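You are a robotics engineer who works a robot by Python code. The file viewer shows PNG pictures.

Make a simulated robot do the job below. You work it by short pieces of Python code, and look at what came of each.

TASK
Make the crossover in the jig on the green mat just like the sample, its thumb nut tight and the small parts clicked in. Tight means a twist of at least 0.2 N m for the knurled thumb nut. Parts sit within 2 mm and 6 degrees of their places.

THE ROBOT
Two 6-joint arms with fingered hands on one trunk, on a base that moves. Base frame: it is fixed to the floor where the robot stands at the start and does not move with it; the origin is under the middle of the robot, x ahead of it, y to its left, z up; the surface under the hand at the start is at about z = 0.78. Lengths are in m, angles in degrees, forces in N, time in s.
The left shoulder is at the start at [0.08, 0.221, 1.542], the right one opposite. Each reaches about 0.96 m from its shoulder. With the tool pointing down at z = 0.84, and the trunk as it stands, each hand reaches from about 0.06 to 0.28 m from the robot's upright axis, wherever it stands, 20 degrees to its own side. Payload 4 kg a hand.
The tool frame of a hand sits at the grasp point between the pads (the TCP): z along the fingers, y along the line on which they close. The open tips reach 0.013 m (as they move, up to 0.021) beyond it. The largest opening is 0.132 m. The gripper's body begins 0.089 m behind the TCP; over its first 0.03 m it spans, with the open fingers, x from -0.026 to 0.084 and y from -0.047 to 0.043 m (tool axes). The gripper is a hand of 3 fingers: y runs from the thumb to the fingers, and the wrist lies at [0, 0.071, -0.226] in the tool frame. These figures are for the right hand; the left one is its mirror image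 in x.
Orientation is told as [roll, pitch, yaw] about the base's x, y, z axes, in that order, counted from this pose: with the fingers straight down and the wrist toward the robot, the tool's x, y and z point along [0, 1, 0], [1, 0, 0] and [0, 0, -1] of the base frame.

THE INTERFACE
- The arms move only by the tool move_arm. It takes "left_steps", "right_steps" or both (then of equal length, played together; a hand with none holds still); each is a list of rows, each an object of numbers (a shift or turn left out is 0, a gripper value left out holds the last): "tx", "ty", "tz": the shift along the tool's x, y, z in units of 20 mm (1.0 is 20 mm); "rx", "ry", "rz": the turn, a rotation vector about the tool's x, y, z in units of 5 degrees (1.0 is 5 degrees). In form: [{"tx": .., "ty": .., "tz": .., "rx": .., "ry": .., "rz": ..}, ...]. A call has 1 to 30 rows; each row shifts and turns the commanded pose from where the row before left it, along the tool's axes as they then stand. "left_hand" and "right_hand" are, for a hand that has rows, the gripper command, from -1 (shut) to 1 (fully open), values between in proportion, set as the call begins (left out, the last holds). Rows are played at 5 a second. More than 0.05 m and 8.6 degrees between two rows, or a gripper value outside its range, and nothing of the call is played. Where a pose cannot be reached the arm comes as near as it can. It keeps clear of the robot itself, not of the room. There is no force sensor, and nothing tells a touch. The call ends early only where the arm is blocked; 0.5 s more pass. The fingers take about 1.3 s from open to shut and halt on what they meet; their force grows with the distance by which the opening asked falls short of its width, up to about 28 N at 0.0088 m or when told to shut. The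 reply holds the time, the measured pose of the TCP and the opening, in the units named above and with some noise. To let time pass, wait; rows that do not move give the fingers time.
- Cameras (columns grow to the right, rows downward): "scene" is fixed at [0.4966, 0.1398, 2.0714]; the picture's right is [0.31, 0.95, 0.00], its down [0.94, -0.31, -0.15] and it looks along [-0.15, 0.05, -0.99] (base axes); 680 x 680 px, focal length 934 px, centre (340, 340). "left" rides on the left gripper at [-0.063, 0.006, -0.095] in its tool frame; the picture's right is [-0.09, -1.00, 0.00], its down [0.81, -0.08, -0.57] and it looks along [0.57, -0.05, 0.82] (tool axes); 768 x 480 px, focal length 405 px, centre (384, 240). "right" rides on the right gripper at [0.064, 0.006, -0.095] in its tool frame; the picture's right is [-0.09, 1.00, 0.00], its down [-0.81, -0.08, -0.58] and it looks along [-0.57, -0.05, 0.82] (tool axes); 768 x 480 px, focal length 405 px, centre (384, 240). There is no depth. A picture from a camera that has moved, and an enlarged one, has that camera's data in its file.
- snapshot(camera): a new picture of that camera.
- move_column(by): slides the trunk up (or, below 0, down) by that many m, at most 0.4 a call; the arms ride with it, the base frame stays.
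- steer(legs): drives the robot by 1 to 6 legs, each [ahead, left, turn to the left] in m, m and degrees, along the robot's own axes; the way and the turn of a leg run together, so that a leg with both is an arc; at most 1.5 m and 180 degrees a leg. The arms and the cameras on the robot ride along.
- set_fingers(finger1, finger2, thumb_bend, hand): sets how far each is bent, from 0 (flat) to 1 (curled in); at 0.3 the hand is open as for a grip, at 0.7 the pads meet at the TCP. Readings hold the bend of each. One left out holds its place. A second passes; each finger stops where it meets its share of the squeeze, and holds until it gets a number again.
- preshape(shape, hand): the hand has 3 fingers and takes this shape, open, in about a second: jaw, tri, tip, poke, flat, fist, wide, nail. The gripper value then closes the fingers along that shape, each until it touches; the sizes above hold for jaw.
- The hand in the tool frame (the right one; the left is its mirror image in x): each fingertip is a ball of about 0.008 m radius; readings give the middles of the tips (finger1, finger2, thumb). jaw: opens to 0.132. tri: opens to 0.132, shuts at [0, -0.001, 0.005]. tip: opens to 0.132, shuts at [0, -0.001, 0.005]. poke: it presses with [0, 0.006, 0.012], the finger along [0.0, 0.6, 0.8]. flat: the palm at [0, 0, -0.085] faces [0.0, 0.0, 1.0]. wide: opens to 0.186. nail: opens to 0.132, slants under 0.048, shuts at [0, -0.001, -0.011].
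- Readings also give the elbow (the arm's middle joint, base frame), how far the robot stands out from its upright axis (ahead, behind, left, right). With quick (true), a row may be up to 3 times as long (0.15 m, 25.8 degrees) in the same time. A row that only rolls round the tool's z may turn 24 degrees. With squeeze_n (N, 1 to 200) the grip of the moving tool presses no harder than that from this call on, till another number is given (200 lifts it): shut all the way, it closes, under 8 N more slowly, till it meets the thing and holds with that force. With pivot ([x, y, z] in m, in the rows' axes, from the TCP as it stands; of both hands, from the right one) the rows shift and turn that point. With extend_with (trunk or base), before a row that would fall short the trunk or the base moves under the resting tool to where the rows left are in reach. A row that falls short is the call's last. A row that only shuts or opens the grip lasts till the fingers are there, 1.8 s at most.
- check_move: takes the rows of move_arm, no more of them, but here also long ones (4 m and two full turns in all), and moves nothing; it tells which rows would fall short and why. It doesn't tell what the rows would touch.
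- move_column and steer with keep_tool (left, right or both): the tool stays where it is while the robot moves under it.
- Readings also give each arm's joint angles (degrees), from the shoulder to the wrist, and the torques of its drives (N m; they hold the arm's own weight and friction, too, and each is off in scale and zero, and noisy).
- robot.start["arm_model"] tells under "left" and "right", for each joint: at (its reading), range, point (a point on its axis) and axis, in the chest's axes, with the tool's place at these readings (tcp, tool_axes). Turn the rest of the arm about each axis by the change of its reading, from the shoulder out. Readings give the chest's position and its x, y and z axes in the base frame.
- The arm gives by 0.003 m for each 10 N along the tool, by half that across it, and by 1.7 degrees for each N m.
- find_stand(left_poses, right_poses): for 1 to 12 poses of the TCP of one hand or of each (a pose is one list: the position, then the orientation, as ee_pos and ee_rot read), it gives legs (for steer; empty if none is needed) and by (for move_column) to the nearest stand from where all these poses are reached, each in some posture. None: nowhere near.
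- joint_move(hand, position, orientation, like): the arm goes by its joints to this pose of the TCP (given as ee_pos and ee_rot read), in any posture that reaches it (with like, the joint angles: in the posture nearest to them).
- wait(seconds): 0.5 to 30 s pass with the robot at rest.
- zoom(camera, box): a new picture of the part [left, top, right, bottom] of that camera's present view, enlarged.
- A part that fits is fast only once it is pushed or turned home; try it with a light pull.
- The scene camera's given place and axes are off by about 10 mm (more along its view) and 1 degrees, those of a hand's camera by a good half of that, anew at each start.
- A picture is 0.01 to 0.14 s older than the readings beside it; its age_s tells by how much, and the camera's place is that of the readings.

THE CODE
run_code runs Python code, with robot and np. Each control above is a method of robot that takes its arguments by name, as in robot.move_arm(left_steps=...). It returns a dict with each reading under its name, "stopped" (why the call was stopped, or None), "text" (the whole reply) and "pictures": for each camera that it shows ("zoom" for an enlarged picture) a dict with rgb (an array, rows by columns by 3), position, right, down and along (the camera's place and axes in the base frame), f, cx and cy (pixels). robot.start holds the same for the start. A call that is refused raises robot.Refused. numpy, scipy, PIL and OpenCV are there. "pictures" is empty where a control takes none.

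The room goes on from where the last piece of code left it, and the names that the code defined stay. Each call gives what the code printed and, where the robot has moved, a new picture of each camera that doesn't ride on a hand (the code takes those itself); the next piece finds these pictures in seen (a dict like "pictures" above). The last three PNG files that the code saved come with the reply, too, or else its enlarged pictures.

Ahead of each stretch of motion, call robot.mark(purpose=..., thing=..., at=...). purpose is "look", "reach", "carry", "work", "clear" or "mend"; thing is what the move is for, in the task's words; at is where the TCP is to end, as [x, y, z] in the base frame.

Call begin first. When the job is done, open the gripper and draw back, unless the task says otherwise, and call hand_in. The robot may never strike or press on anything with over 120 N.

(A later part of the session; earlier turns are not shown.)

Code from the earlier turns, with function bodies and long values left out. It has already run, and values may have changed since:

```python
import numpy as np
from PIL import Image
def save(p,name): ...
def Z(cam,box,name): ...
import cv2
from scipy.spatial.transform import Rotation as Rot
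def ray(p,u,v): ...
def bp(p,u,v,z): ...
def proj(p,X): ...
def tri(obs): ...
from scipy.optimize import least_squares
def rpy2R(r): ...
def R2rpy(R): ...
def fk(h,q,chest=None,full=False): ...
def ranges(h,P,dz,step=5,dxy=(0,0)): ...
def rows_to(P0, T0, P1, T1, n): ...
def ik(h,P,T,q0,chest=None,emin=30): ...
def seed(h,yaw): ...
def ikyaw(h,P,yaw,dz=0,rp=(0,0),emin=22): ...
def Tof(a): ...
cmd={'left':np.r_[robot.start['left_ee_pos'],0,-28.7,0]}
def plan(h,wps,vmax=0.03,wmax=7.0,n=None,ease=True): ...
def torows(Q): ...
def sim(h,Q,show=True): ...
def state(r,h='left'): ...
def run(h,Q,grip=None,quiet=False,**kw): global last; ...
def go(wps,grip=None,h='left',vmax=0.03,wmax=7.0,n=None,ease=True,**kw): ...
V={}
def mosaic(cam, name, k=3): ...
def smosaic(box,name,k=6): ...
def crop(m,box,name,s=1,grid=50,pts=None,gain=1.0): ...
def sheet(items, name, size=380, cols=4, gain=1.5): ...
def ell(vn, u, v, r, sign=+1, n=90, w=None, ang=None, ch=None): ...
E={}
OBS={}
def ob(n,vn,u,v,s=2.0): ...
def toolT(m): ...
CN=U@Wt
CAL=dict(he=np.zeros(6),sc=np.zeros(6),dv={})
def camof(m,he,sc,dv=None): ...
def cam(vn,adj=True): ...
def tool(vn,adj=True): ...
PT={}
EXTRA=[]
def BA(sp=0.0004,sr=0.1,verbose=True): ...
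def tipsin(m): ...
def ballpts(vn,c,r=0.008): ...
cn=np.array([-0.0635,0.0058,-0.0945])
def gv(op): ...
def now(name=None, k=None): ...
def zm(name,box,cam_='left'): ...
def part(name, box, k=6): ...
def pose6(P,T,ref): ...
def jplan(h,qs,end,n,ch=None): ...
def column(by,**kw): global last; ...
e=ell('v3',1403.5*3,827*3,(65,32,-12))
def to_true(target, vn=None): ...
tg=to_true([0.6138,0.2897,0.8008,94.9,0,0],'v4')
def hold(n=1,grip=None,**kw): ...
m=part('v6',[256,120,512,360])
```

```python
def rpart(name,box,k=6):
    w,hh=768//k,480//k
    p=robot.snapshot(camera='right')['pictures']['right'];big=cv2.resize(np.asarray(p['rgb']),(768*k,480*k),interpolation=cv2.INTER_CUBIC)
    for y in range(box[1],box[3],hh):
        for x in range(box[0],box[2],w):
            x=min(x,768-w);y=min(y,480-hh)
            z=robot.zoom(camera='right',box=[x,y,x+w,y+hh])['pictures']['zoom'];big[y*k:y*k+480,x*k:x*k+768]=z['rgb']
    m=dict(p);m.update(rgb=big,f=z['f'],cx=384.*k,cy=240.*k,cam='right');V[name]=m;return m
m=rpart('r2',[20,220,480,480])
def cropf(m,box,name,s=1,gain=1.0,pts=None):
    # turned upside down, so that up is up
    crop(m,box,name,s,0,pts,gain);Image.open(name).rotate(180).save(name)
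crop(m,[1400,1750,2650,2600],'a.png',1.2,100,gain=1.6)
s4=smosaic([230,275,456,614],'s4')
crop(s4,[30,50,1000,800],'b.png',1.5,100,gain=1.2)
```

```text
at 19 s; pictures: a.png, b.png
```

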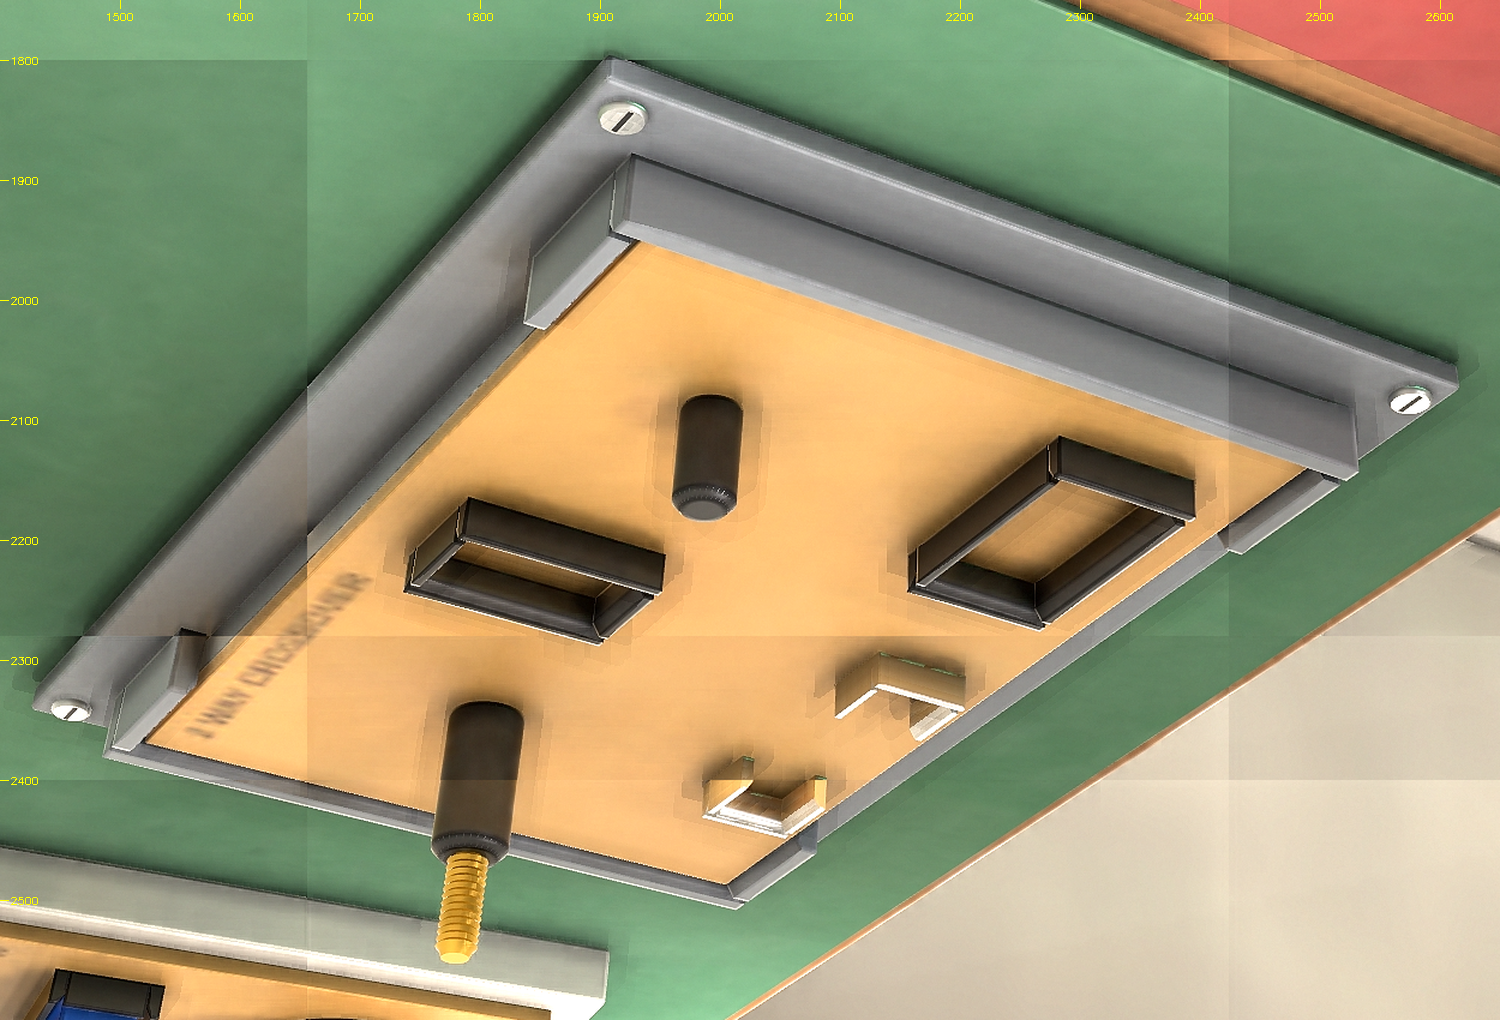

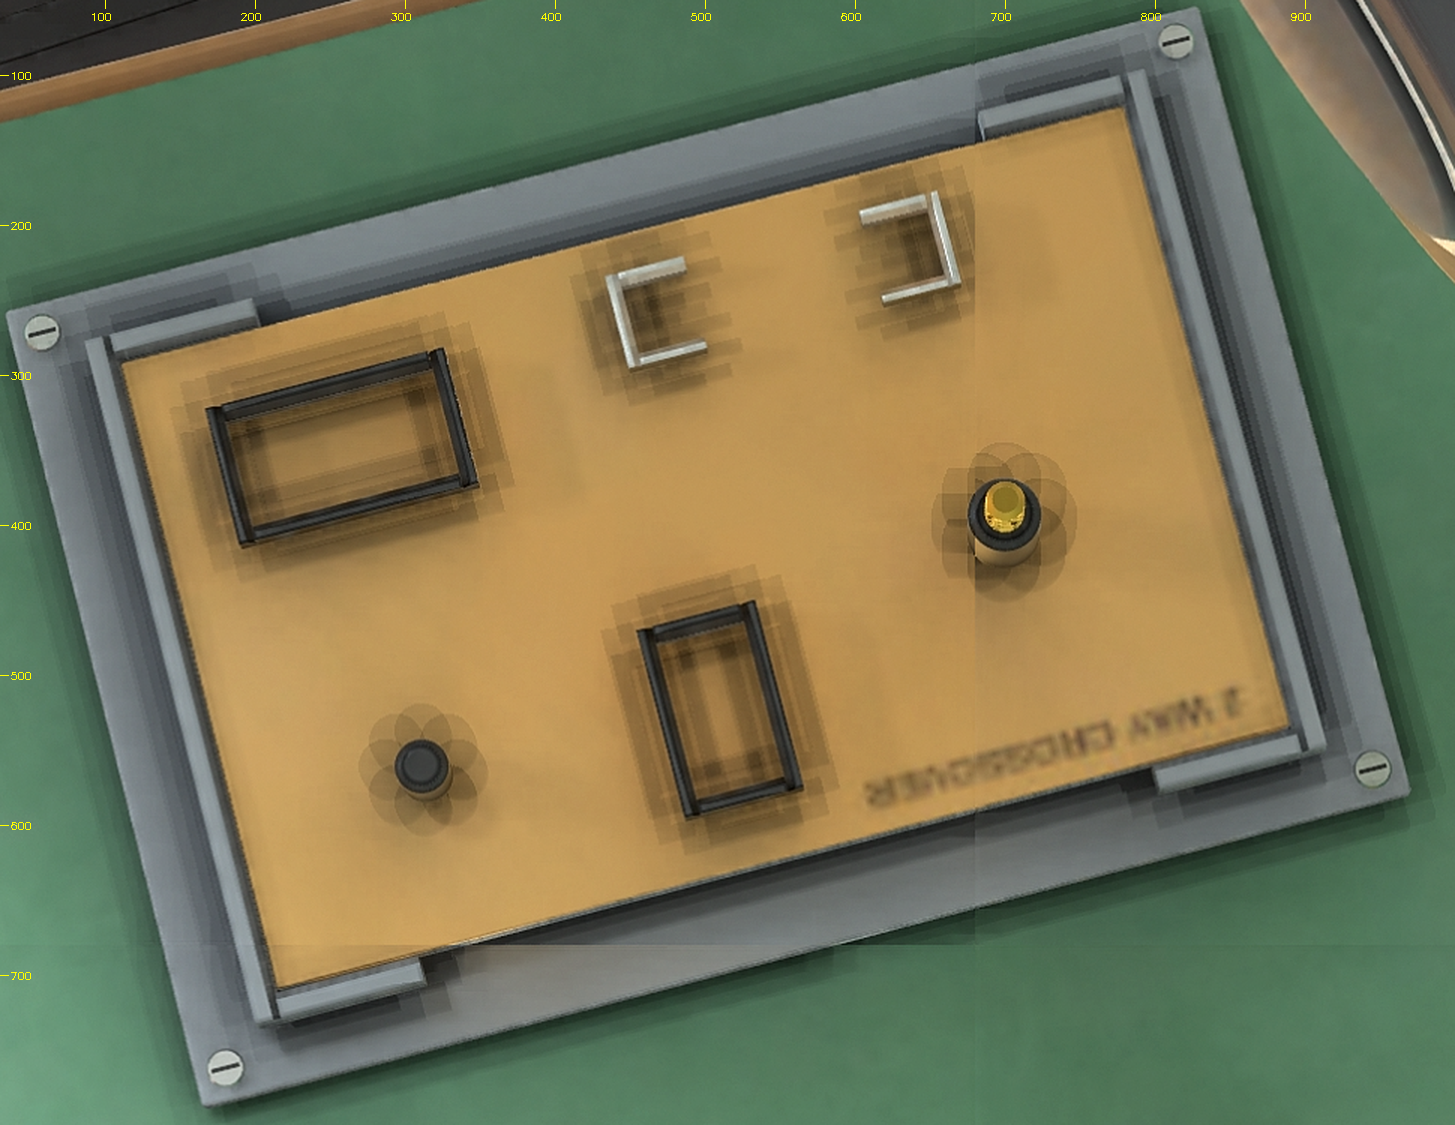

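```python
CAL['hr']=np.zeros(6)
def camof(m,he,sc,dv=None,hr=None):
    if m['cam']=='left':
        if 'PT' not in m: m['PT']=toolT(m)
        P,T=m['PT']
        if dv is not None: P=P+dv[:3];T=Rot.from_rotvec(dv[3:]).as_matrix()@T
        o=P+T@(cn+he[:3]);C=T@Rot.from_rotvec(he[3:]).as_matrix()@CN
    else:
        C=np.array([m['right'],m['down'],m['along']]).T;U,_,Wt=np.linalg.svd(C);C=U@Wt;o=np.array(m['position'])
        if m['cam']=='scene': C=Rot.from_rotvec(sc[3:]).as_matrix()@C;o=o+sc[:3]
        else:
            o=o+C@hr[:3];C=C@Rot.from_rotvec(hr[3:]).as_matrix()
            if dv is not None: o=o+dv[:3];C=Rot.from_rotvec(dv[3:]).as_matrix()@C
    return dict(position=o,right=C[:,0],down=C[:,1],along=C[:,2],f=m['f'],cx=m['cx'],cy=m['cy'])
def cam(vn,adj=True): return camof(V[vn],CAL['he'],CAL['sc'],CAL['dv'].get(vn) if adj else None,CAL['hr'])
def BA(sp=0.0004,sr=0.1,show=None):
    names=[n for n in OBS if len(OBS[n])>1];allv=sorted({v for n in names for v in OBS[n]});hv=[v for v in allv if V[v]['cam']!='scene']
    X0=[PT[n] if n in PT else tri([(cam(v),o[0],o[1]) for v,o in OBS[n].items()])[0] for n in names]
    x0=np.r_[CAL['he'],CAL['sc'],CAL['hr'],np.concatenate([CAL['dv'].get(v,np.zeros(6)) for v in hv]),np.ravel(X0)]
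    byv={v:([i for i,n in enumerate(names) if v in OBS[n]],np.array([OBS[n][v] for n in names if v in OBS[n]])) for v in allv}
    def un(x): return x[:6],x[6:12],x[12:18],{v:x[18+6*i:24+6*i] for i,v in enumerate(hv)},x[18+6*len(hv):].reshape(-1,3)
    def f(x):
        he,sc,hr,dv,X=un(x);r=[]
        for v in allv:
            c=camof(V[v],he,sc,dv.get(v),hr);ix,o=byv[v];d=X[ix]-c['position'];w=d@c['along']
            r+=[(c['cx']+c['f']*(d@c['right'])/w-o[:,0])/o[:,2],(c['cy']+c['f']*(d@c['down'])/w-o[:,1])/o[:,2]]
        r+=[he[:3]/0.006,he[3:]/np.radians(.7),hr[:3]/0.006,hr[3:]/np.radians(.7),sc[:3]/0.012,sc[3:]/np.radians(1)]+[d/np.r_[[sp]*3,[np.radians(sr)]*3] for d in dv.values()]
        r+=[np.atleast_1d(e(he,dict(zip(names,X)))) for e in EXTRA]
        return np.concatenate(r)
    s=least_squares(f,x0,x_scale=1e-3,loss='soft_l1',f_scale=2,max_nfev=25)
    he,sc,hr,dv,X=un(s.x);CAL.update(he=he,sc=sc,hr=hr);CAL['dv'].update(dv);PT.update(dict(zip(names,X)))
    sd=np.sqrt(np.diag(np.linalg.inv(s.jac.T@s.jac)))
    print('cost',round(2*s.cost,1),'dof',len(s.fun)-len(s.x),'he',(he[:3]*1000).round(2),np.degrees(he[3:]).round(2),'sd',(sd[:3]*1000).round(2),np.degrees(sd[3:6]).round(2))
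    print('scene',(sc[:3]*1000).round(1),np.degrees(sc[3:]).round(2),'right',(hr[:3]*1000).round(1),np.degrees(hr[3:]).round(2))
    print('; '.join(f"{v} {(dv[v][:3]*1000).round(1)} {np.degrees(dv[v][3:]).round(2)}" for v in hv))
    for n in names:
        if show and any(n.startswith(k) for k in show): print(n,PT[n],' '.join(f"{v}:{(proj(cam(v),PT[n])-o[:2]).round(1)}" for v,o in OBS[n].items()))
def obs(vn,off,s,d,sig=2.0):
    for n,(u,v) in d.items(): ob(n,vn,off[0]+u/s,off[1]+v/s,sig)
obs('r2',(1400,1750),1.2,dict(scPM=(622.5,122),scMM=(1411,404),scPP=(71.5,712),peg=(703,508),stud=(455,955),hbPM=(465,539),hbMM=(662,594),hbMP=(602,645),hbPP=(404,591),hbPM0=(469,497),
  hyPM=(1059,477),hyMM=(1195,520),hyMP=(1044,630),hyPP=(908,592),hrPM=(879,685),hrMM=(965,709),hrPP=(703,817),hrMP=(788,837)),1.5)
obs('s4',(30,50),1.5,dict(scMM=(42,332),scMP=(1176,41),scPM=(225.5,1068),scPP=(1373,769),peg=(421.5,765),stud=(1005.5,497),hbMM=(637,631),hbMP=(754,601),hbPP=(802,785),hbPM=(685,815),
  hyMM=(206,408),hyMP=(443,348),hyPP=(479,482),hyPM=(241,542),hrMM=(605,276),hrPM=(628,363),hrMP=(936,191),hrPP=(961,281)),1.0)
obs('v2',(2000,2230),1,dict(scMP=(81,552),hbMP=(869,561),hbMM=(975,590),hbPM=(1118,492),hbPM0=(1107,452)),2)
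k=680/113
for n,lst in dict(coil=[('r2',397*3,566*3,(42,24,0)),('s4',(281.5-230)*k,(468-275)*k,20)],nut=[('r2',150*3,509*3,(34,20,20)),('v4',1458*3,713*3,(43,22,-15)),('s4',(309.5-230)*k,(522.5-275)*k,14)]).items():
    for vn,u,v,r_ in lst:
        e=ell(vn,u,v,r_);E.setdefault(n,{})[vn]=e;print(n,vn,e[:4]);ob(n,vn,*e[0],1.0)
e=ell('v4',747.5*3,926*3,(24,15,0),sign=-1);print(e[:4]);E['scPP']={'v4':e}
BA(show=['sc','h','peg','stud','coil','nut'])
sheet([(vn,*e[0],60,e[4]) for n in ['coil','nut','scPP'] for vn,e in E[n].items()]+[('v4',2915,2505,220),('v1',4100,1440,300),('s4',830,985,100),('v2',3250,2100,200)],'a.png',cols=5,size=300,gain=1.6)
```

```text
coil r2 (array([1189.8353, 1701.5035]), array([43. , 77.9]), 0.08, 90)
coil s4 (array([ 310.4197, 1163.2607]), array([34.8, 39. ]), 0.18, 90)
nut r2 (array([ 449.8411, 1530.9561]), array([34. , 69.6]), 0.12, 86)
nut v4 (array([4374.8638, 2138.8792]), array([41.5, 87. ]), 0.09, 90)
nut s4 (array([ 478.6255, 1490.3645]), array([29.4, 30.6]), 0.13, 87)
(array([2243.4814, 2779.9341]), array([20.9, 42.2]), 0.17, 87)
cost 55.8 dof 129 he [-5.68  0.01 -4.53] [ 0.01  0.05 -0.28] sd [1.19 1.23 2.8 ] [0.14 0.13 0.3 ]
scene [ 0.3  3.3 -0.4] [-0.09 -0.34 -0.24] right [-1.8  2.4 -0.7] [ 0.1  -0.23 -0.19]
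r2 [0. 0. 0.] [ 0.   -0.01 -0.  ]; v0 [-0.2  0.1  0.1] [0.08 0.06 0.01]; v1 [ 0.5  0.1 -0.2] [-0.01 -0.11 -0.04]; v2 [-0.   0.5 -0.2] [-0.03 -0.05  0.02]; v3 [-0.4 -0.3  0. ] [ 0.05  0.07 -0.01]; v4 [ 0.1 -0.3  0.3] [-0.    0.03  0.04]
scoil [0.296  0.3455 0.8088] v1:[ 0.2 -0.7] v2:[-0.4  0.5] s3:[-0.1  0. ]
scPP [0.3744 0.2535 0.7849] v2:[ 0.2 -0. ] s1:[ 0.3 -0.1] r2:[ 0. -0.] s4:[-0.4 -0. ]
scPM [0.3622 0.0725 0.7842] r2:[0.2 0.1] s4:[0.1 0.2]
scMM [0.2446 0.0805 0.784 ] r2:[0.6 0.1] s4:[0.3 0.3]
peg [0.3301 0.1157 0.8047] r2:[0.3 0.1] s4:[0.1 0.2]
stud [0.3223 0.2114 0.8259] r2:[0.7 0.2] s4:[0.2 0.3]
hbPM [0.3491 0.1511 0.7971] r2:[-0.8 -1.2] s4:[-0.3  0.4] v2:[-2.1  2.1]
hbMM [0.3197 0.1533 0.7968] r2:[-0.2 -0.4] s4:[ 0.6 -1.1] v2:[ 2.7 -0.2]
hbMP [0.321  0.1713 0.7969] r2:[-1.5  0.5] s4:[-0.9 -0.7] v2:[-0.1 -1.1]
hbPP [0.3504 0.1695 0.7968] r2:[0.8 0.2] s4:[0.3 0.4]
hbPM0 [0.3493 0.1508 0.7915] r2:[0.2 0.4] v2:[ 0.3 -0.6]
hyPM [0.2877 0.1    0.7967] r2:[0.2 0. ] s4:[0.1 0.1]
hyMM [0.2662 0.1013 0.7966] r2:[0.4 0.1] s4:[0.2 0.2]
hyMP [0.2686 0.1385 0.7963] r2:[-1.8 -0.3] s4:[-0.7 -0.8]
hyPP [0.2903 0.1373 0.7965] r2:[-0.4 -0.1] s4:[-0.2 -0.2]
hrPM [0.2802 0.1648 0.7961] r2:[1.9 0.3] s4:[0.7 0.8]
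hrMM [0.2661 0.1656 0.7962] r2:[0.3 0.1] s4:[0.1 0.1]
hrPP [0.2842 0.2172 0.7964] r2:[-0.1 -0. ] s4:[-0. -0.]
hrMP [0.2695 0.2179 0.7962] r2:[-1.1 -0.2] s4:[-0.4 -0.4]
scMP [0.257  0.2615 0.7848] s4:[-0.3  0.3] v2:[-1.   0.1]
coil [0.4584 0.0732 0.7948] r2:[-0.3 -0.1] s4:[-0.2 -0.6]
nut [0.5394 0.0863 0.7923] r2:[0.1 0.2] v4:[ 0.1 -0.1] s4:[-0.   0.2]
at 19 s; pictures: a.png
```

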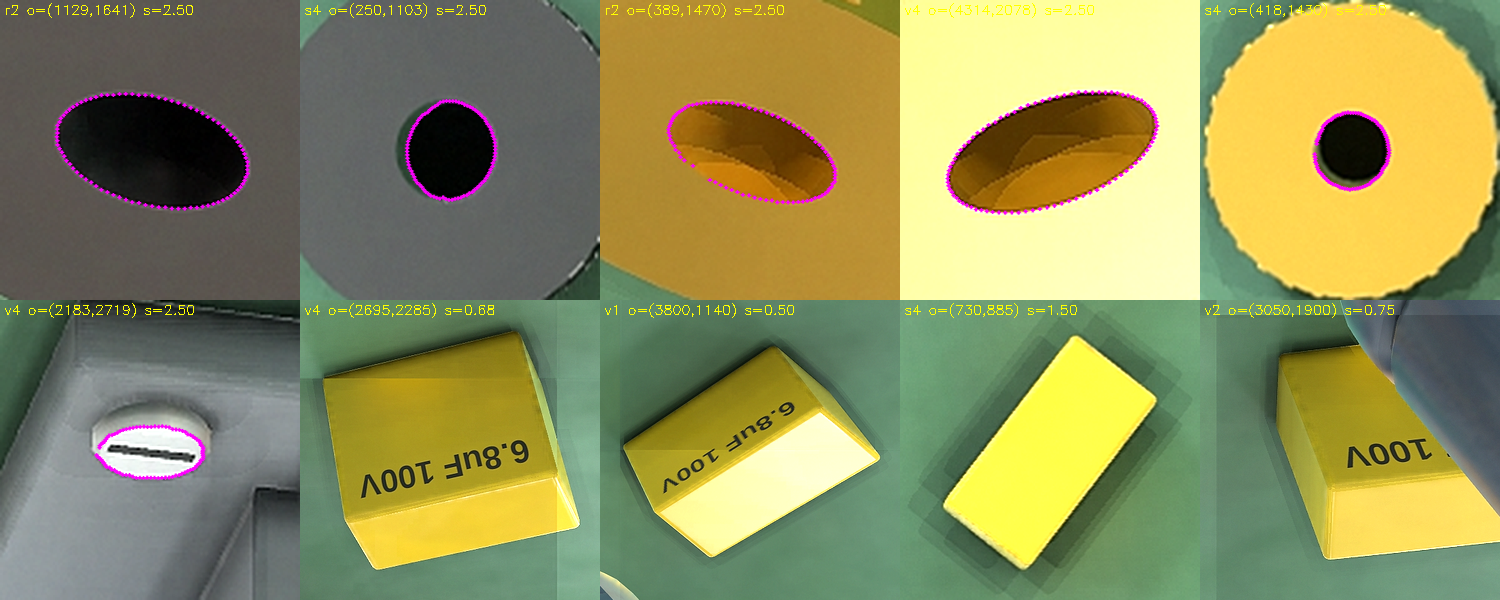

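```python
ob('coil','s4',250+(447-300)/2.5,1103+151/2.5,1.0);ob('scPP','v4',2183+151/2.5,2719+(453-300)/2.5,1.2)
obs('v4',(2695,2285),300/440,dict(yA0=(323-300,378-300),yB0=(520-300,331-300),yA=(343-300,517-300),yB=(559-300,476-300),yC=(581-300,526-300),yD=(374-300,571-300)),3)
obs('v1',(3800,1140),.5,dict(yA0=(622-600,444-300),yB0=(778-600,345-300),yA=(654-600,510-300),yB=(821-600,410-300),yC=(881-600,458-300),yD=(711-600,558-300)),4)
obs('s4',(730,885),1.5,dict(yA=(1158-900,399-300),yD=(1075-900,334-300),yC=(943-900,503-300),yB=(1027-900,568-300)),1.5)
BA(show=['y'])
def tray(vn,u,v):
    P,T=tool(vn);o,d=ray(cam(vn),u,v);return T.T@(o-P),T.T@d
def tplane(vn,u,v,ax,val):
    o,d=tray(vn,u,v);return o+d*(val-o[ax])/d[ax]
for x in [-0.021,-0.023]:
    print(x,tplane('v3',1422,1086,0,x),tplane('v3',738,1542,0,x),'rim',tplane('v3',405*3,372*3,0,x),tplane('v3',480*3,337*3,0,x),'closed',tplane('v6',1667,1094,0,x))
print('thumb',tplane('v3',1262*3,665*3,0,-0.011),tplane('v3',1372*3,735*3,0,-0.011),tplane('v3',1060*3,512*3,0,0))
m=mosaic('left','v6',6);Image.fromarray(m['rgb']).resize((1536,960),Image.LANCZOS).save('b.png')
```

```text
cost 60.3 dof 145 he [-5.63 -0.05 -4.65] [-0.01  0.06 -0.28] sd [1.17 1.22 2.8 ] [0.14 0.12 0.3 ]
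scene [-0.3  3.7 -0.8] [-0.1  -0.36 -0.23] right [-1.8  2.7 -0.6] [ 0.14 -0.25 -0.21]
r2 [0. 0. 0.] [ 0.   -0.01 -0.  ]; v0 [-0.2  0.1  0.1] [0.07 0.06 0.01]; v1 [ 0.5  0.1 -0.2] [-0.02 -0.12 -0.03]; v2 [-0.   0.4 -0.2] [-0.02 -0.08  0.01]; v3 [-0.4 -0.3  0. ] [ 0.05  0.06 -0.01]; v4 [ 0.2 -0.3  0.3] [-0.01  0.07  0.03]
yA0 [0.457  0.2142 0.7807] v4:[ 0.4 -0.1] v1:[-0.5  0.5]
yB0 [0.4729 0.187  0.7796] v4:[ 1.  -0.4] v1:[-1.   1.1]
yA [0.4561 0.2142 0.8029] v4:[1.  0.3] v1:[-3.2  0.3] s4:[-0.7  0.2]
yB [0.4736 0.1877 0.8039] v4:[-1.1  1. ] v1:[ 2.2 -4.3] s4:[ 0.4 -0.8]
yC [0.4605 0.1791 0.8031] v4:[ 0.1 -0.8] v1:[2.2 0.2] s4:[ 0.9 -0.5]
yD [0.4431 0.2056 0.8034] v4:[ 0.1 -0.5] v1:[-0.5  1.8] s4:[-0.2  0.4]
-0.021 [-0.021   0.0369 -0.0107] [-0.021   0.0476 -0.0422] rim [-0.021   0.0437 -0.0146] [-0.021   0.0381 -0.004 ] closed [-0.021   0.0273 -0.0096]
-0.023 [-0.023   0.0356 -0.0144] [-0.023   0.0459 -0.0446] rim [-0.023   0.0421 -0.0181] [-0.023   0.0368 -0.0079] closed [-0.023   0.0264 -0.0133]
thumb [-0.011  -0.0507 -0.0422] [-0.011  -0.0573 -0.0504] [ 0.     -0.0447 -0.003 ]
at 19 s; pictures: b.png
```

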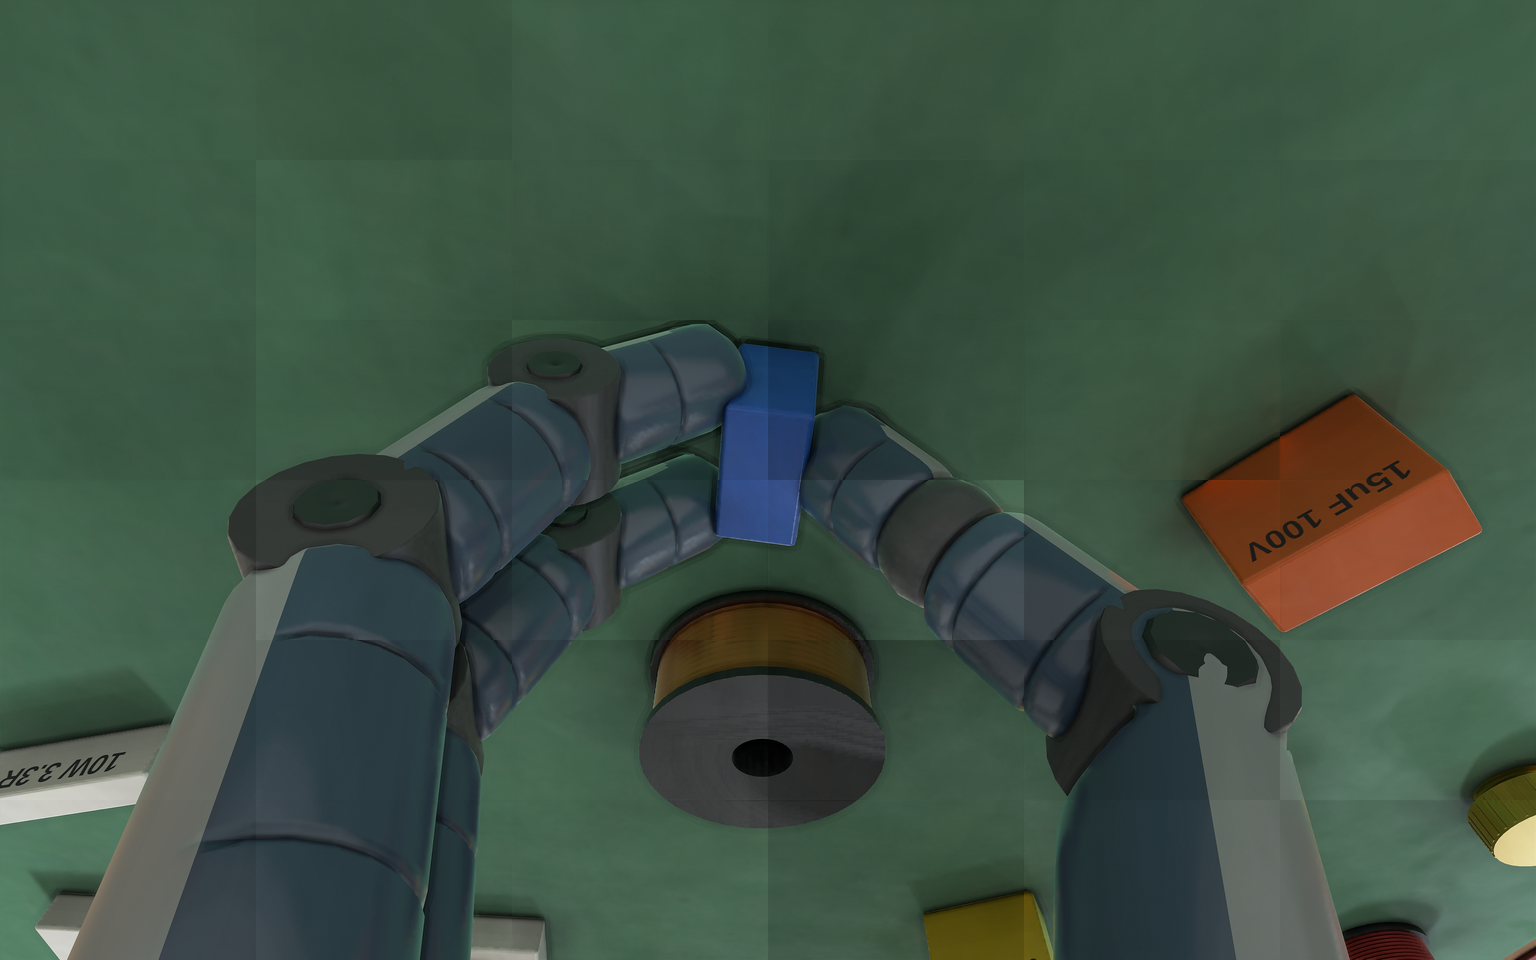

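```python
HB=np.mean([PT['hb'+k] for k in ['PM','MM','MP','PP']],0);print(HB)
robot.mark(purpose='carry',thing='blue capacitor',at=[HB[0],HB[1],0.811])
c=cmd['left']
Q=plan('left',[[c[0]-0.002,c[1],0.828,94.5,0,0],[0.56,0.27,0.858,93,0,0],[0.39,0.175,0.858,87.5,0,0],[HB[0]+0.002,HB[1],0.842,86.1,0,0],[HB[0],HB[1],0.827,86.1,0,0]],vmax=0.026);sim('left',Q)
t=robot.check_move(left_steps=torows(Q))['text'];print(t)
if 'every row' in t:
    r=run('left',Q)
    m=mosaic('left','v7',6);now();crop(m,[1700,500,2900,1900],'a.png',0.9,100,gain=1.4,pts=[proj(cam('v7'),PT['hb'+k]) for k in ['PM','MM','MP','PP']])
    Image.fromarray(m['rgb']).resize((1536,960),Image.LANCZOS).save('b.png')
    m=rpart('r3',[240,320,368,480]);crop(m,[1440,1920,2208,2700],'c.png',1.3,100,gain=1.6)
```

```text
[0.3351 0.1613 0.797 ]
n 15 qmin [  2. -18.  31.  39. -98.  67.   0.] qmax [ 14.8  35.4 106.5  40.3 -78.1  86.2   0. ] maxstep 12.0
every row is in reach
left fingertips at the last pose, as now bent (base frame): [[0.348, 0.172, 0.822], [0.324, 0.174, 0.822], [0.334, 0.148, 0.824]]
t 22.9 stop None pos [0.3358 0.1604 0.8277] rot [0.3, 0.2, 86.0] err mm [ 0.7 -0.9  0.7] deg [-0.18  0.31 -0.1 ]
  open 0.0091 tips [[-0.0121, 0.0107, 0.0046], [0.0118, 0.0109, 0.0044], [-0.0005, -0.0127, 0.0033]] bend [0.68, 0.68, 0.67]
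  q [2.2, -17.7, 0.0, 104.0, 39.9, -91.4, 83.0] tau [0.67, 2.18, -0.18, 5.46, 0.49, -0.16, -0.27] chest [0.0006, -0.0, 1.4819] R [0.416, -0.1334, 0.9004]
true [0.3354 0.1608 0.8276] err mm [ 0.34 -0.55  0.65] deg [-0.23  0.31 -0.11]
at 23 s; pictures: scene, a.png, b.png, c.png
```

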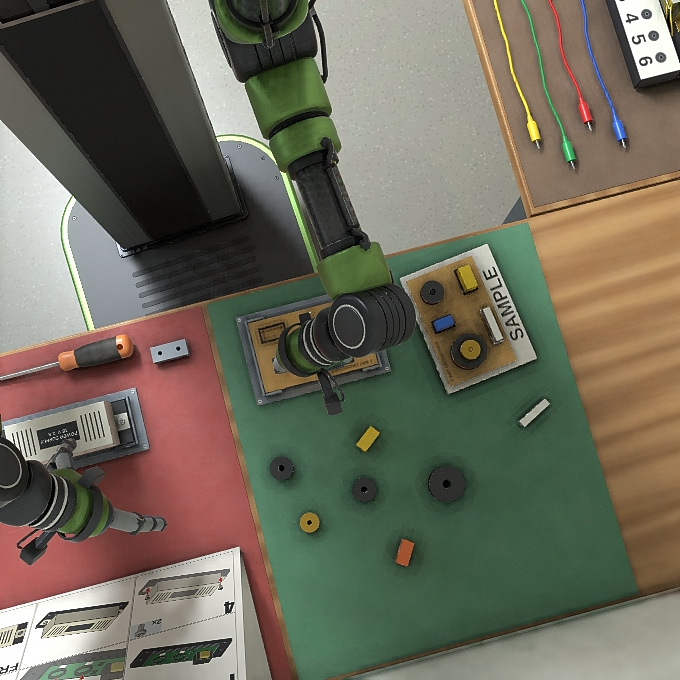

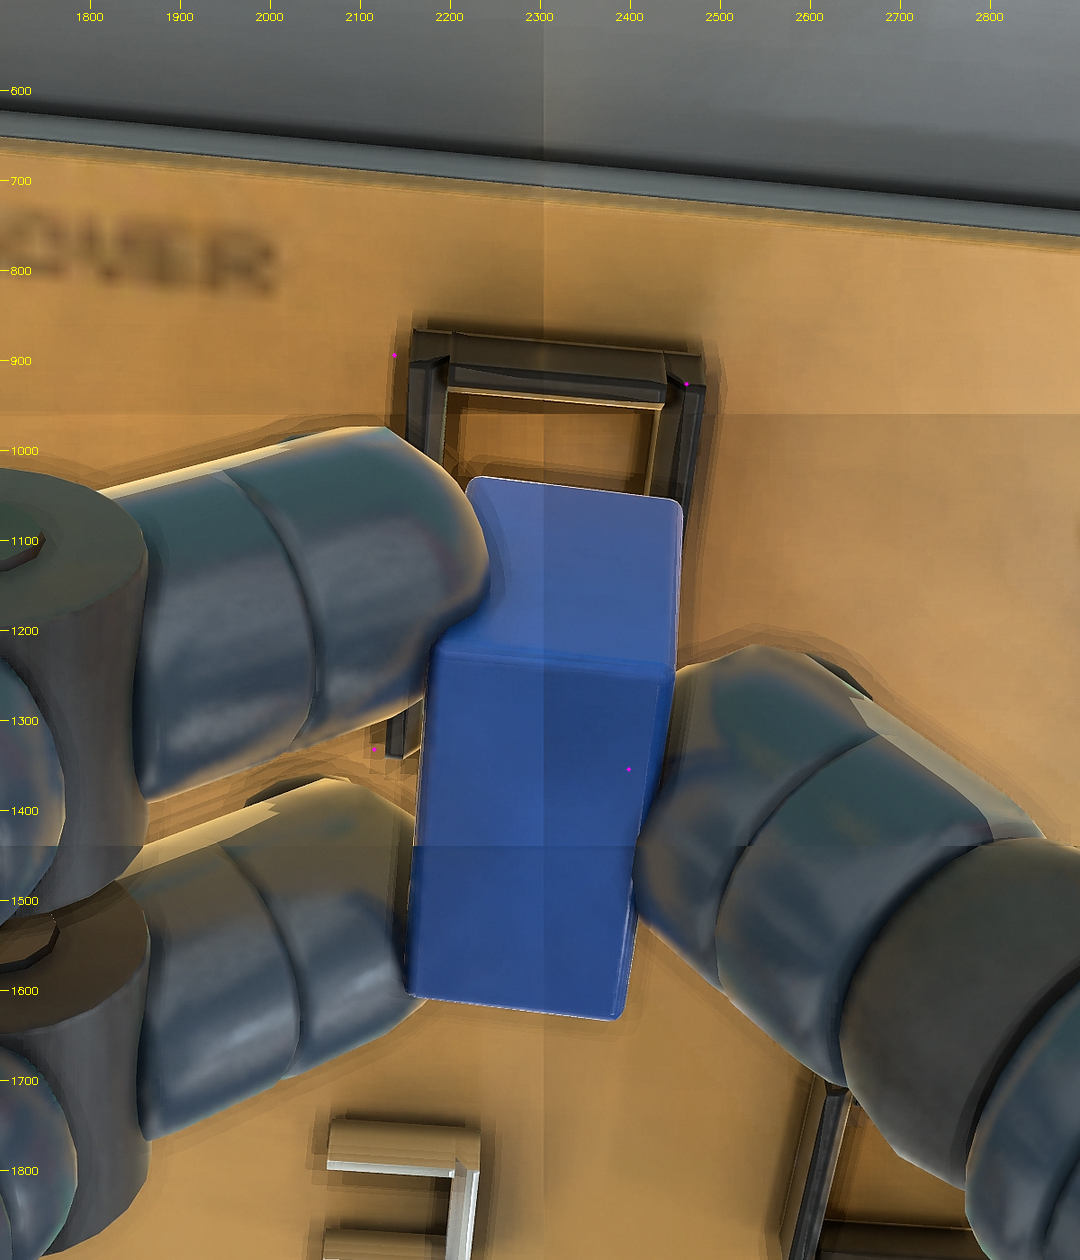

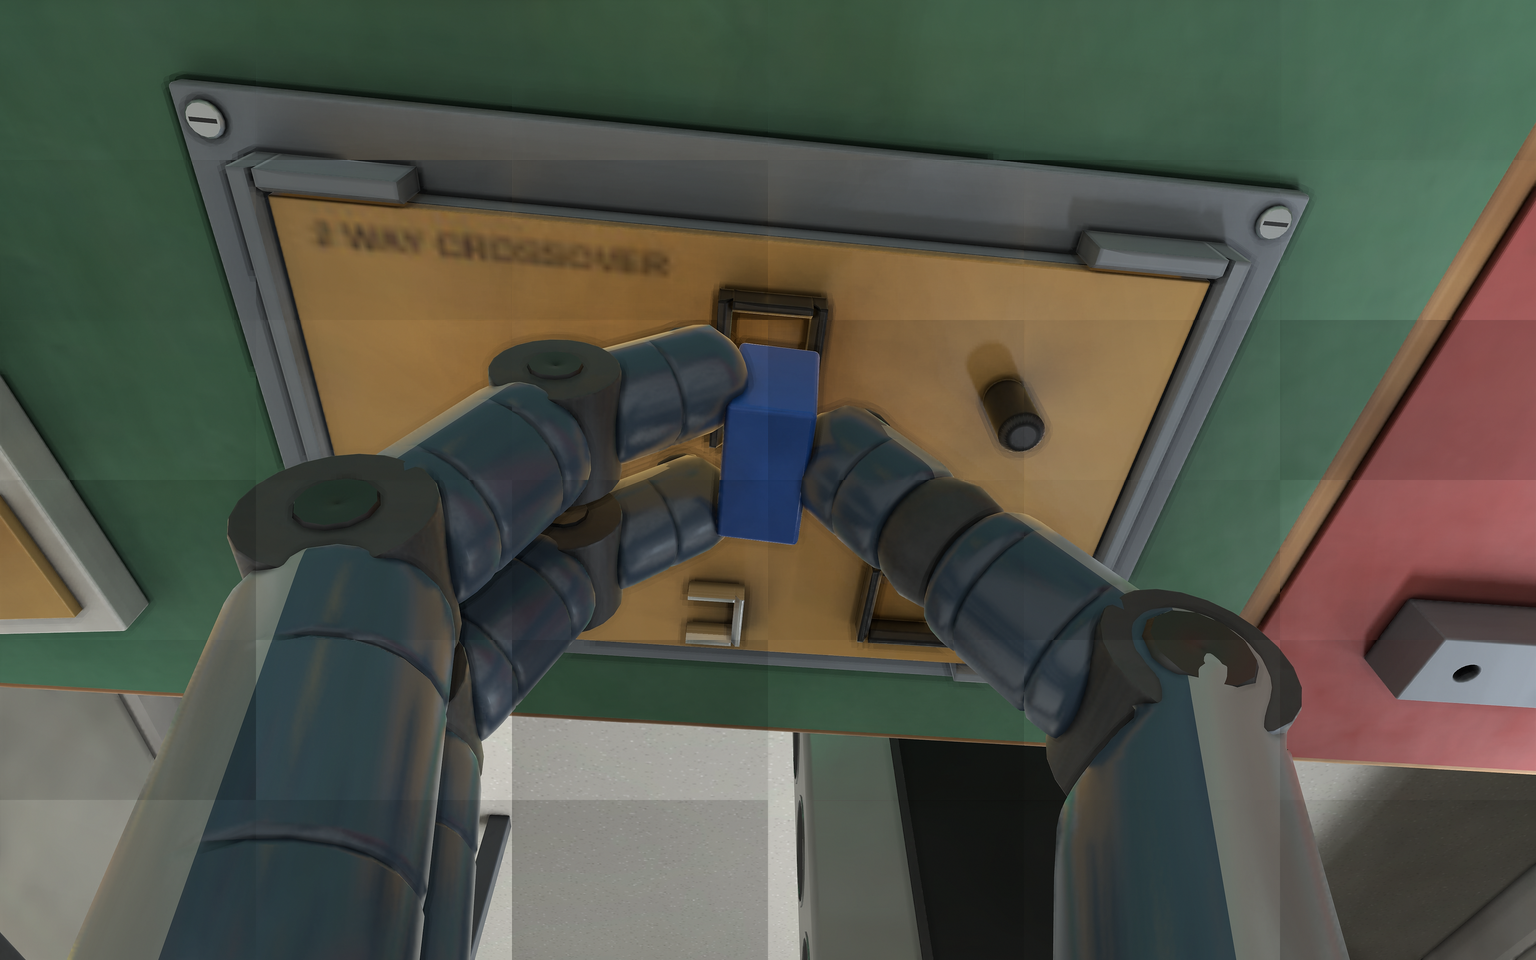

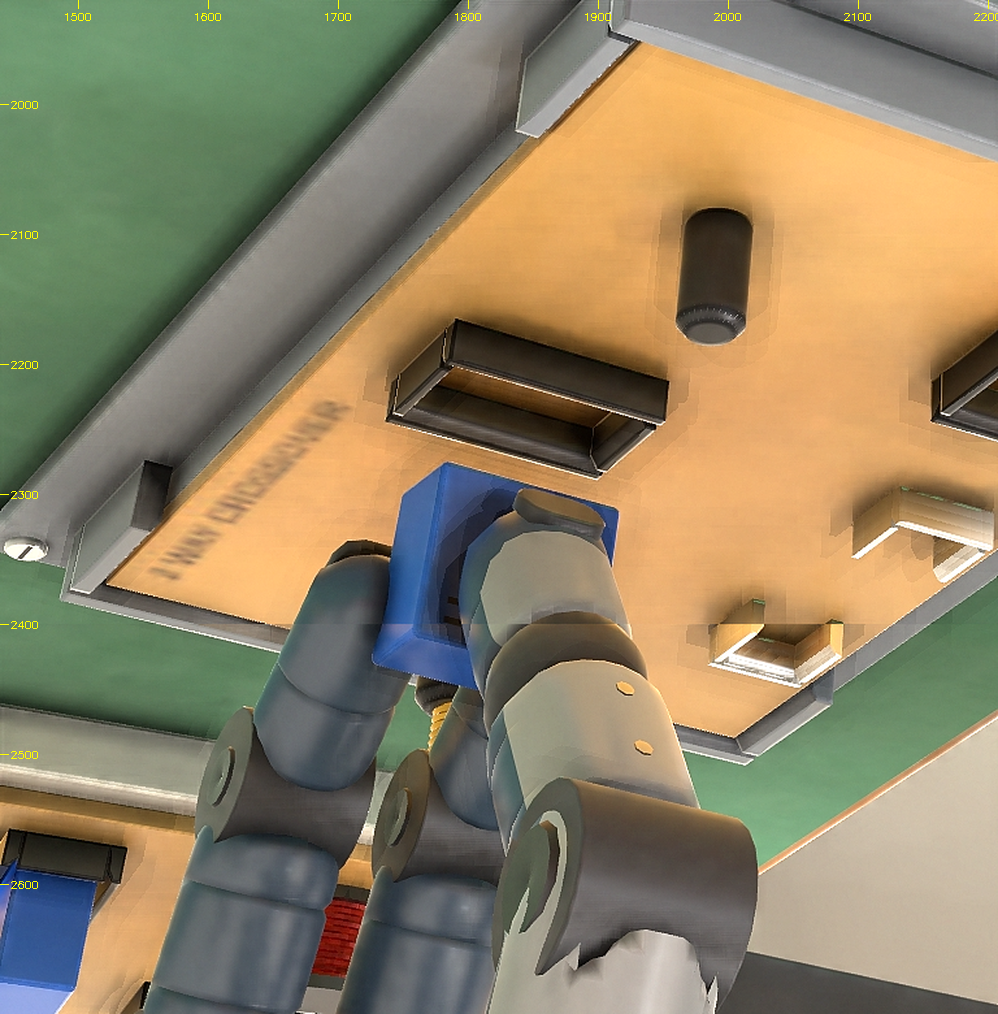

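```python
ob('scPP','v7',203.5*3,120.5*3,2.5);ob('scPM','v7',1275.5*3,223.5*3,2.5)
e=ell('v7',1022*3,433*3,40,sign=-1);print(e[:4]);ob('peg','v7',*e[0],2)
obs('v7',(1700,500),.9,dict(hbPP=(410,362),hbPM=(707,385),hbMP=(385,758),hbPM0=(701,353)),2)
obs('r3',(1440,1920),1.3,dict(scPP=(25.5,550),peg=(712,333),hbPM=(452,364),hbMM=(666,423),hbMP=(600,478),hbPP=(386,420),hrPP=(709,664),hrMP=(802,686),hrPM=(900,521)),1.5)
BA(show=['sc','h','peg','stud'])
def fitbox(dims,obsl,x0,free_dims=False):
    # obsl: (view, (sx,sy,sz), u, v, sigma); box axes: x long, y short, z up
    def f(x):
        R=Rot.from_euler('xyz',x[3:6],degrees=True).as_matrix();d=np.array(dims)+(x[6:9] if free_dims else 0)
        r=[(proj(cam(vn),x[:3]+R@(np.array(sg)*d/2))-[u,v])/s for vn,sg,u,v,s in obsl]
        if free_dims: r.append(x[6:9]/0.0003)
        return np.concatenate(r)
    s=least_squares(f,np.r_[x0,np.zeros(3)] if free_dims else x0,x_scale=[1e-3]*3+[1]*3+([1e-3]*3 if free_dims else []))
    print('box',s.x.round(4),'res',s.fun.round(1));return s.x
def O(vn,off,s,lst,sig): return [(vn,sg,off[0]+u/s,off[1]+v/s,sig) for sg,(u,v) in lst]
ol=O('v7',(1700,500),.9,[((1,1,-1),(470,475)),((1,-1,-1),(685,501)),((1,1,1),(430,646)),((1,-1,1),(673,668)),((-1,-1,1),(621,1022)),((-1,1,1),(405,995))],3)+O('r3',(1440,1920),1.3,[((1,-1,-1),(445,461)),((1,1,-1),(402,496)),((-1,-1,-1),(620,508)),((1,1,1),(371,665)),((1,-1,1),(413,638))],2)
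xb=fitbox([0.024,0.013,0.020],ol,[0.335,0.161,0.819,0,0,-4],True)
HB=np.mean([PT['hb'+k] for k in ['PM','MM','MP','PP']],0);print(HB,tool('v7')[0])
d=PT['scPP']-PT['scPM'];print('jig angle',np.degrees(np.arctan2(d[1],d[0]))-90)
```

```text
(array([3063.9346, 1296.451 ]), array([84.8, 97.8]), 0.67, 72)
cost 84.3 dof 177 he [-5.54  0.57 -5.4 ] [ 0.03  0.09 -0.39] sd [0.79 0.65 2.51] [0.11 0.1  0.1 ]
scene [1.5 4.1 2.3] [-0.13 -0.28 -0.11] right [-2.2  2.8 -2.3] [ 0.02 -0.04 -0.29]
r2 [ 0.   0.1 -0.1] [-0.1  -0.05 -0.06]; r3 [-0.  -0.1  0.1] [0.1  0.05 0.07]; v0 [-0.2  0.1  0.1] [0.08 0.07 0.02]; v1 [ 0.3  0.1 -0.2] [-0.02 -0.1  -0.03]; v2 [-0.1  0.4 -0.2] [-0.02 -0.07  0.02]; v3 [-0.4 -0.3 -0.1] [ 0.05  0.06 -0.01]; v4 [ 0.3 -0.4  0.2] [0.01 0.08 0.04]; v7 [0.  0.1 0. ] [ 0.   -0.03 -0.01]
scoil [0.2952 0.3452 0.8095] v1:[ 0.2 -0.7] v2:[-0.4  0.5] s3:[-0.1  0. ]
scPP [0.3738 0.2532 0.7855] v2:[ 0.2 -0.3] s1:[ 0.1 -0.3] r2:[ 0.3 -0.3] s4:[-0.7 -0.2] v4:[-0.2  0.3] v7:[-0.3 -0.8] r3:[-0.2  0.2]
scPM [0.3619 0.0718 0.7854] r2:[1.1 1.2] s4:[-0.6 -0.1] v7:[-0.6 -2.4]
scMM [0.2442 0.0797 0.7849] r2:[0.7 0.1] s4:[0.3 0.3]
peg [0.3299 0.1152 0.8055] r2:[-0.3 -0.4] s4:[0.4 0.6] v7:[0.  2.3] r3:[-0.9 -1.4]
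stud [0.3218 0.2109 0.8267] r2:[0.6 0.2] s4:[0.2 0.3]
hbPM [0.3489 0.1504 0.7979] r2:[-1.4 -1.9] s4:[-0.7  1.3] v2:[-0.   1.9] v7:[-1.5  2.8] r3:[-1.  -1.4]
hbMM [0.3193 0.1528 0.7976] r2:[-0.2 -0.6] s4:[ 0.6 -1.1] v2:[ 2.8 -0.1] r3:[-0.   0.1]
hbMP [0.3204 0.171  0.7976] r2:[-1.   0.7] s4:[-0.4 -1.6] v2:[-1.7 -1.1] v7:[ 1.8 -1.6] r3:[-0.2  1.5]
hbPP [0.35   0.1691 0.7975] r2:[0.8 0.1] s4:[0.4 0.3] v7:[ 0.2 -0.7] r3:[0.9 0.7]
hbPM0 [0.3489 0.1504 0.7923] r2:[0.4 0.6] v2:[-0.3 -0.4] v7:[ 0.2 -0.3]
hyPM [0.2873 0.0994 0.7976] r2:[0.3 0.1] s4:[0.1 0.1]
hyMM [0.2659 0.1006 0.7975] r2:[0.5 0.1] s4:[0.2 0.2]
hyMP [0.2681 0.1378 0.7972] r2:[-1.8 -0.3] s4:[-0.7 -0.7]
hyPP [0.2899 0.1367 0.7974] r2:[-0.4 -0.1] s4:[-0.1 -0.2]
hrPM [0.2799 0.1643 0.7969] r2:[ 0.9 -0.1] s4:[1.1 1.4] r3:[2.  0.6]
hrMM [0.2655 0.165  0.797 ] r2:[0.3 0.1] s4:[0.1 0.1]
hrPP [0.2836 0.2167 0.7972] r2:[-0.4 -0.1] s4:[0.1 0.1] r3:[0.5 0.1]
hrMP [0.2688 0.2174 0.797 ] r2:[-0.8 -0.1] s4:[-0.5 -0.6] r3:[-0.6 -0.2]
scMP [0.2562 0.261  0.7855] s4:[-0.3  0.2] v2:[-0.9  0.1]
box [ 0.3356  0.1603  0.8192 -4.8624 -0.089  -3.4272 -0.0003 -0.0003  0.0002] res [ 0.3 -0.7 -0.4 -1.2 -0.5 -1.2 -0.1  1.4  0.7 -0.2  0.1  0.1  0.3  1.2  0.2  0.2  1.2  1.3  0.2  0.2  1.  -0.9 -1.  -0.9  0.7]
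[0.3346 0.1608 0.7977] [0.3355 0.1609 0.8277]
jig angle -3.741018687811362
at 23 s; pictures: none, as the robot has not moved
```

```python
def grasp_of(vn,x):
    P,T=tool(vn);R=Rot.from_euler('xyz',x[3:6],degrees=True).as_matrix();return T.T@(x[:3]-P),T.T@R
def tool_for(g,pos,ang,ref=None):
    R=Rot.from_euler('z',ang,degrees=True).as_matrix();T=R@g[1].T;return pose6(np.array(pos)-T@g[0],T,cmd['left'][3] if ref is None else ref)
JA=-3.75
gb=grasp_of('v7',xb);print(gb)
tg=tool_for(gb,[HB[0],HB[1],0.8092],JA);print(tg)
r=go([tg],vmax=0.005,wmax=2.5)
m=part('v8',[320,140,448,300]);crop(m,[1900,800,2700,1800],'a.png',1.1,100,gain=1.4,pts=[proj(cam('v8'),PT['hb'+k]) for k in ['PM','MM','MP','PP']])
m=rpart('r4',[240,330,368,490]);crop(m,[1600,2050,2100,2500],'c.png',2,100,gain=1.6)
```

```text
(array([-0.0002, -0.0006,  0.0084]), array([[-0.9999,  0.0098,  0.007 ],
       [ 0.0103,  0.9967,  0.0805],
       [-0.0062,  0.0805, -0.9967]]))
[ 0.3345  0.1607  0.8176 85.6553 -4.6146  0.4012]
t 24.2 stop None pos [0.3352 0.1592 0.8187] rot [0.2, -4.4, 85.4] err mm [ 0.7 -1.5  1.1] deg [-0.23 -0.18 -0.27]
  open 0.0091 tips [[-0.0121, 0.0107, 0.0046], [0.0118, 0.0109, 0.0044], [-0.0005, -0.0127, 0.0033]] bend [0.68, 0.68, 0.67]
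  q [-1.8, -17.9, 0.0, 103.4, 35.6, -88.0, 85.3] tau [0.98, 2.03, -0.13, 5.28, 0.39, 0.0, -0.2] chest [0.0004, -0.0001, 1.4819] R [0.4158, -0.1334, 0.9004]
v8 true [0.3337 0.1608 0.8168] err mm [-0.76  0.07 -0.85] deg [-0.22 -0.25 -0.2 ]
at 24 s; pictures: scene, a.png, c.png
```

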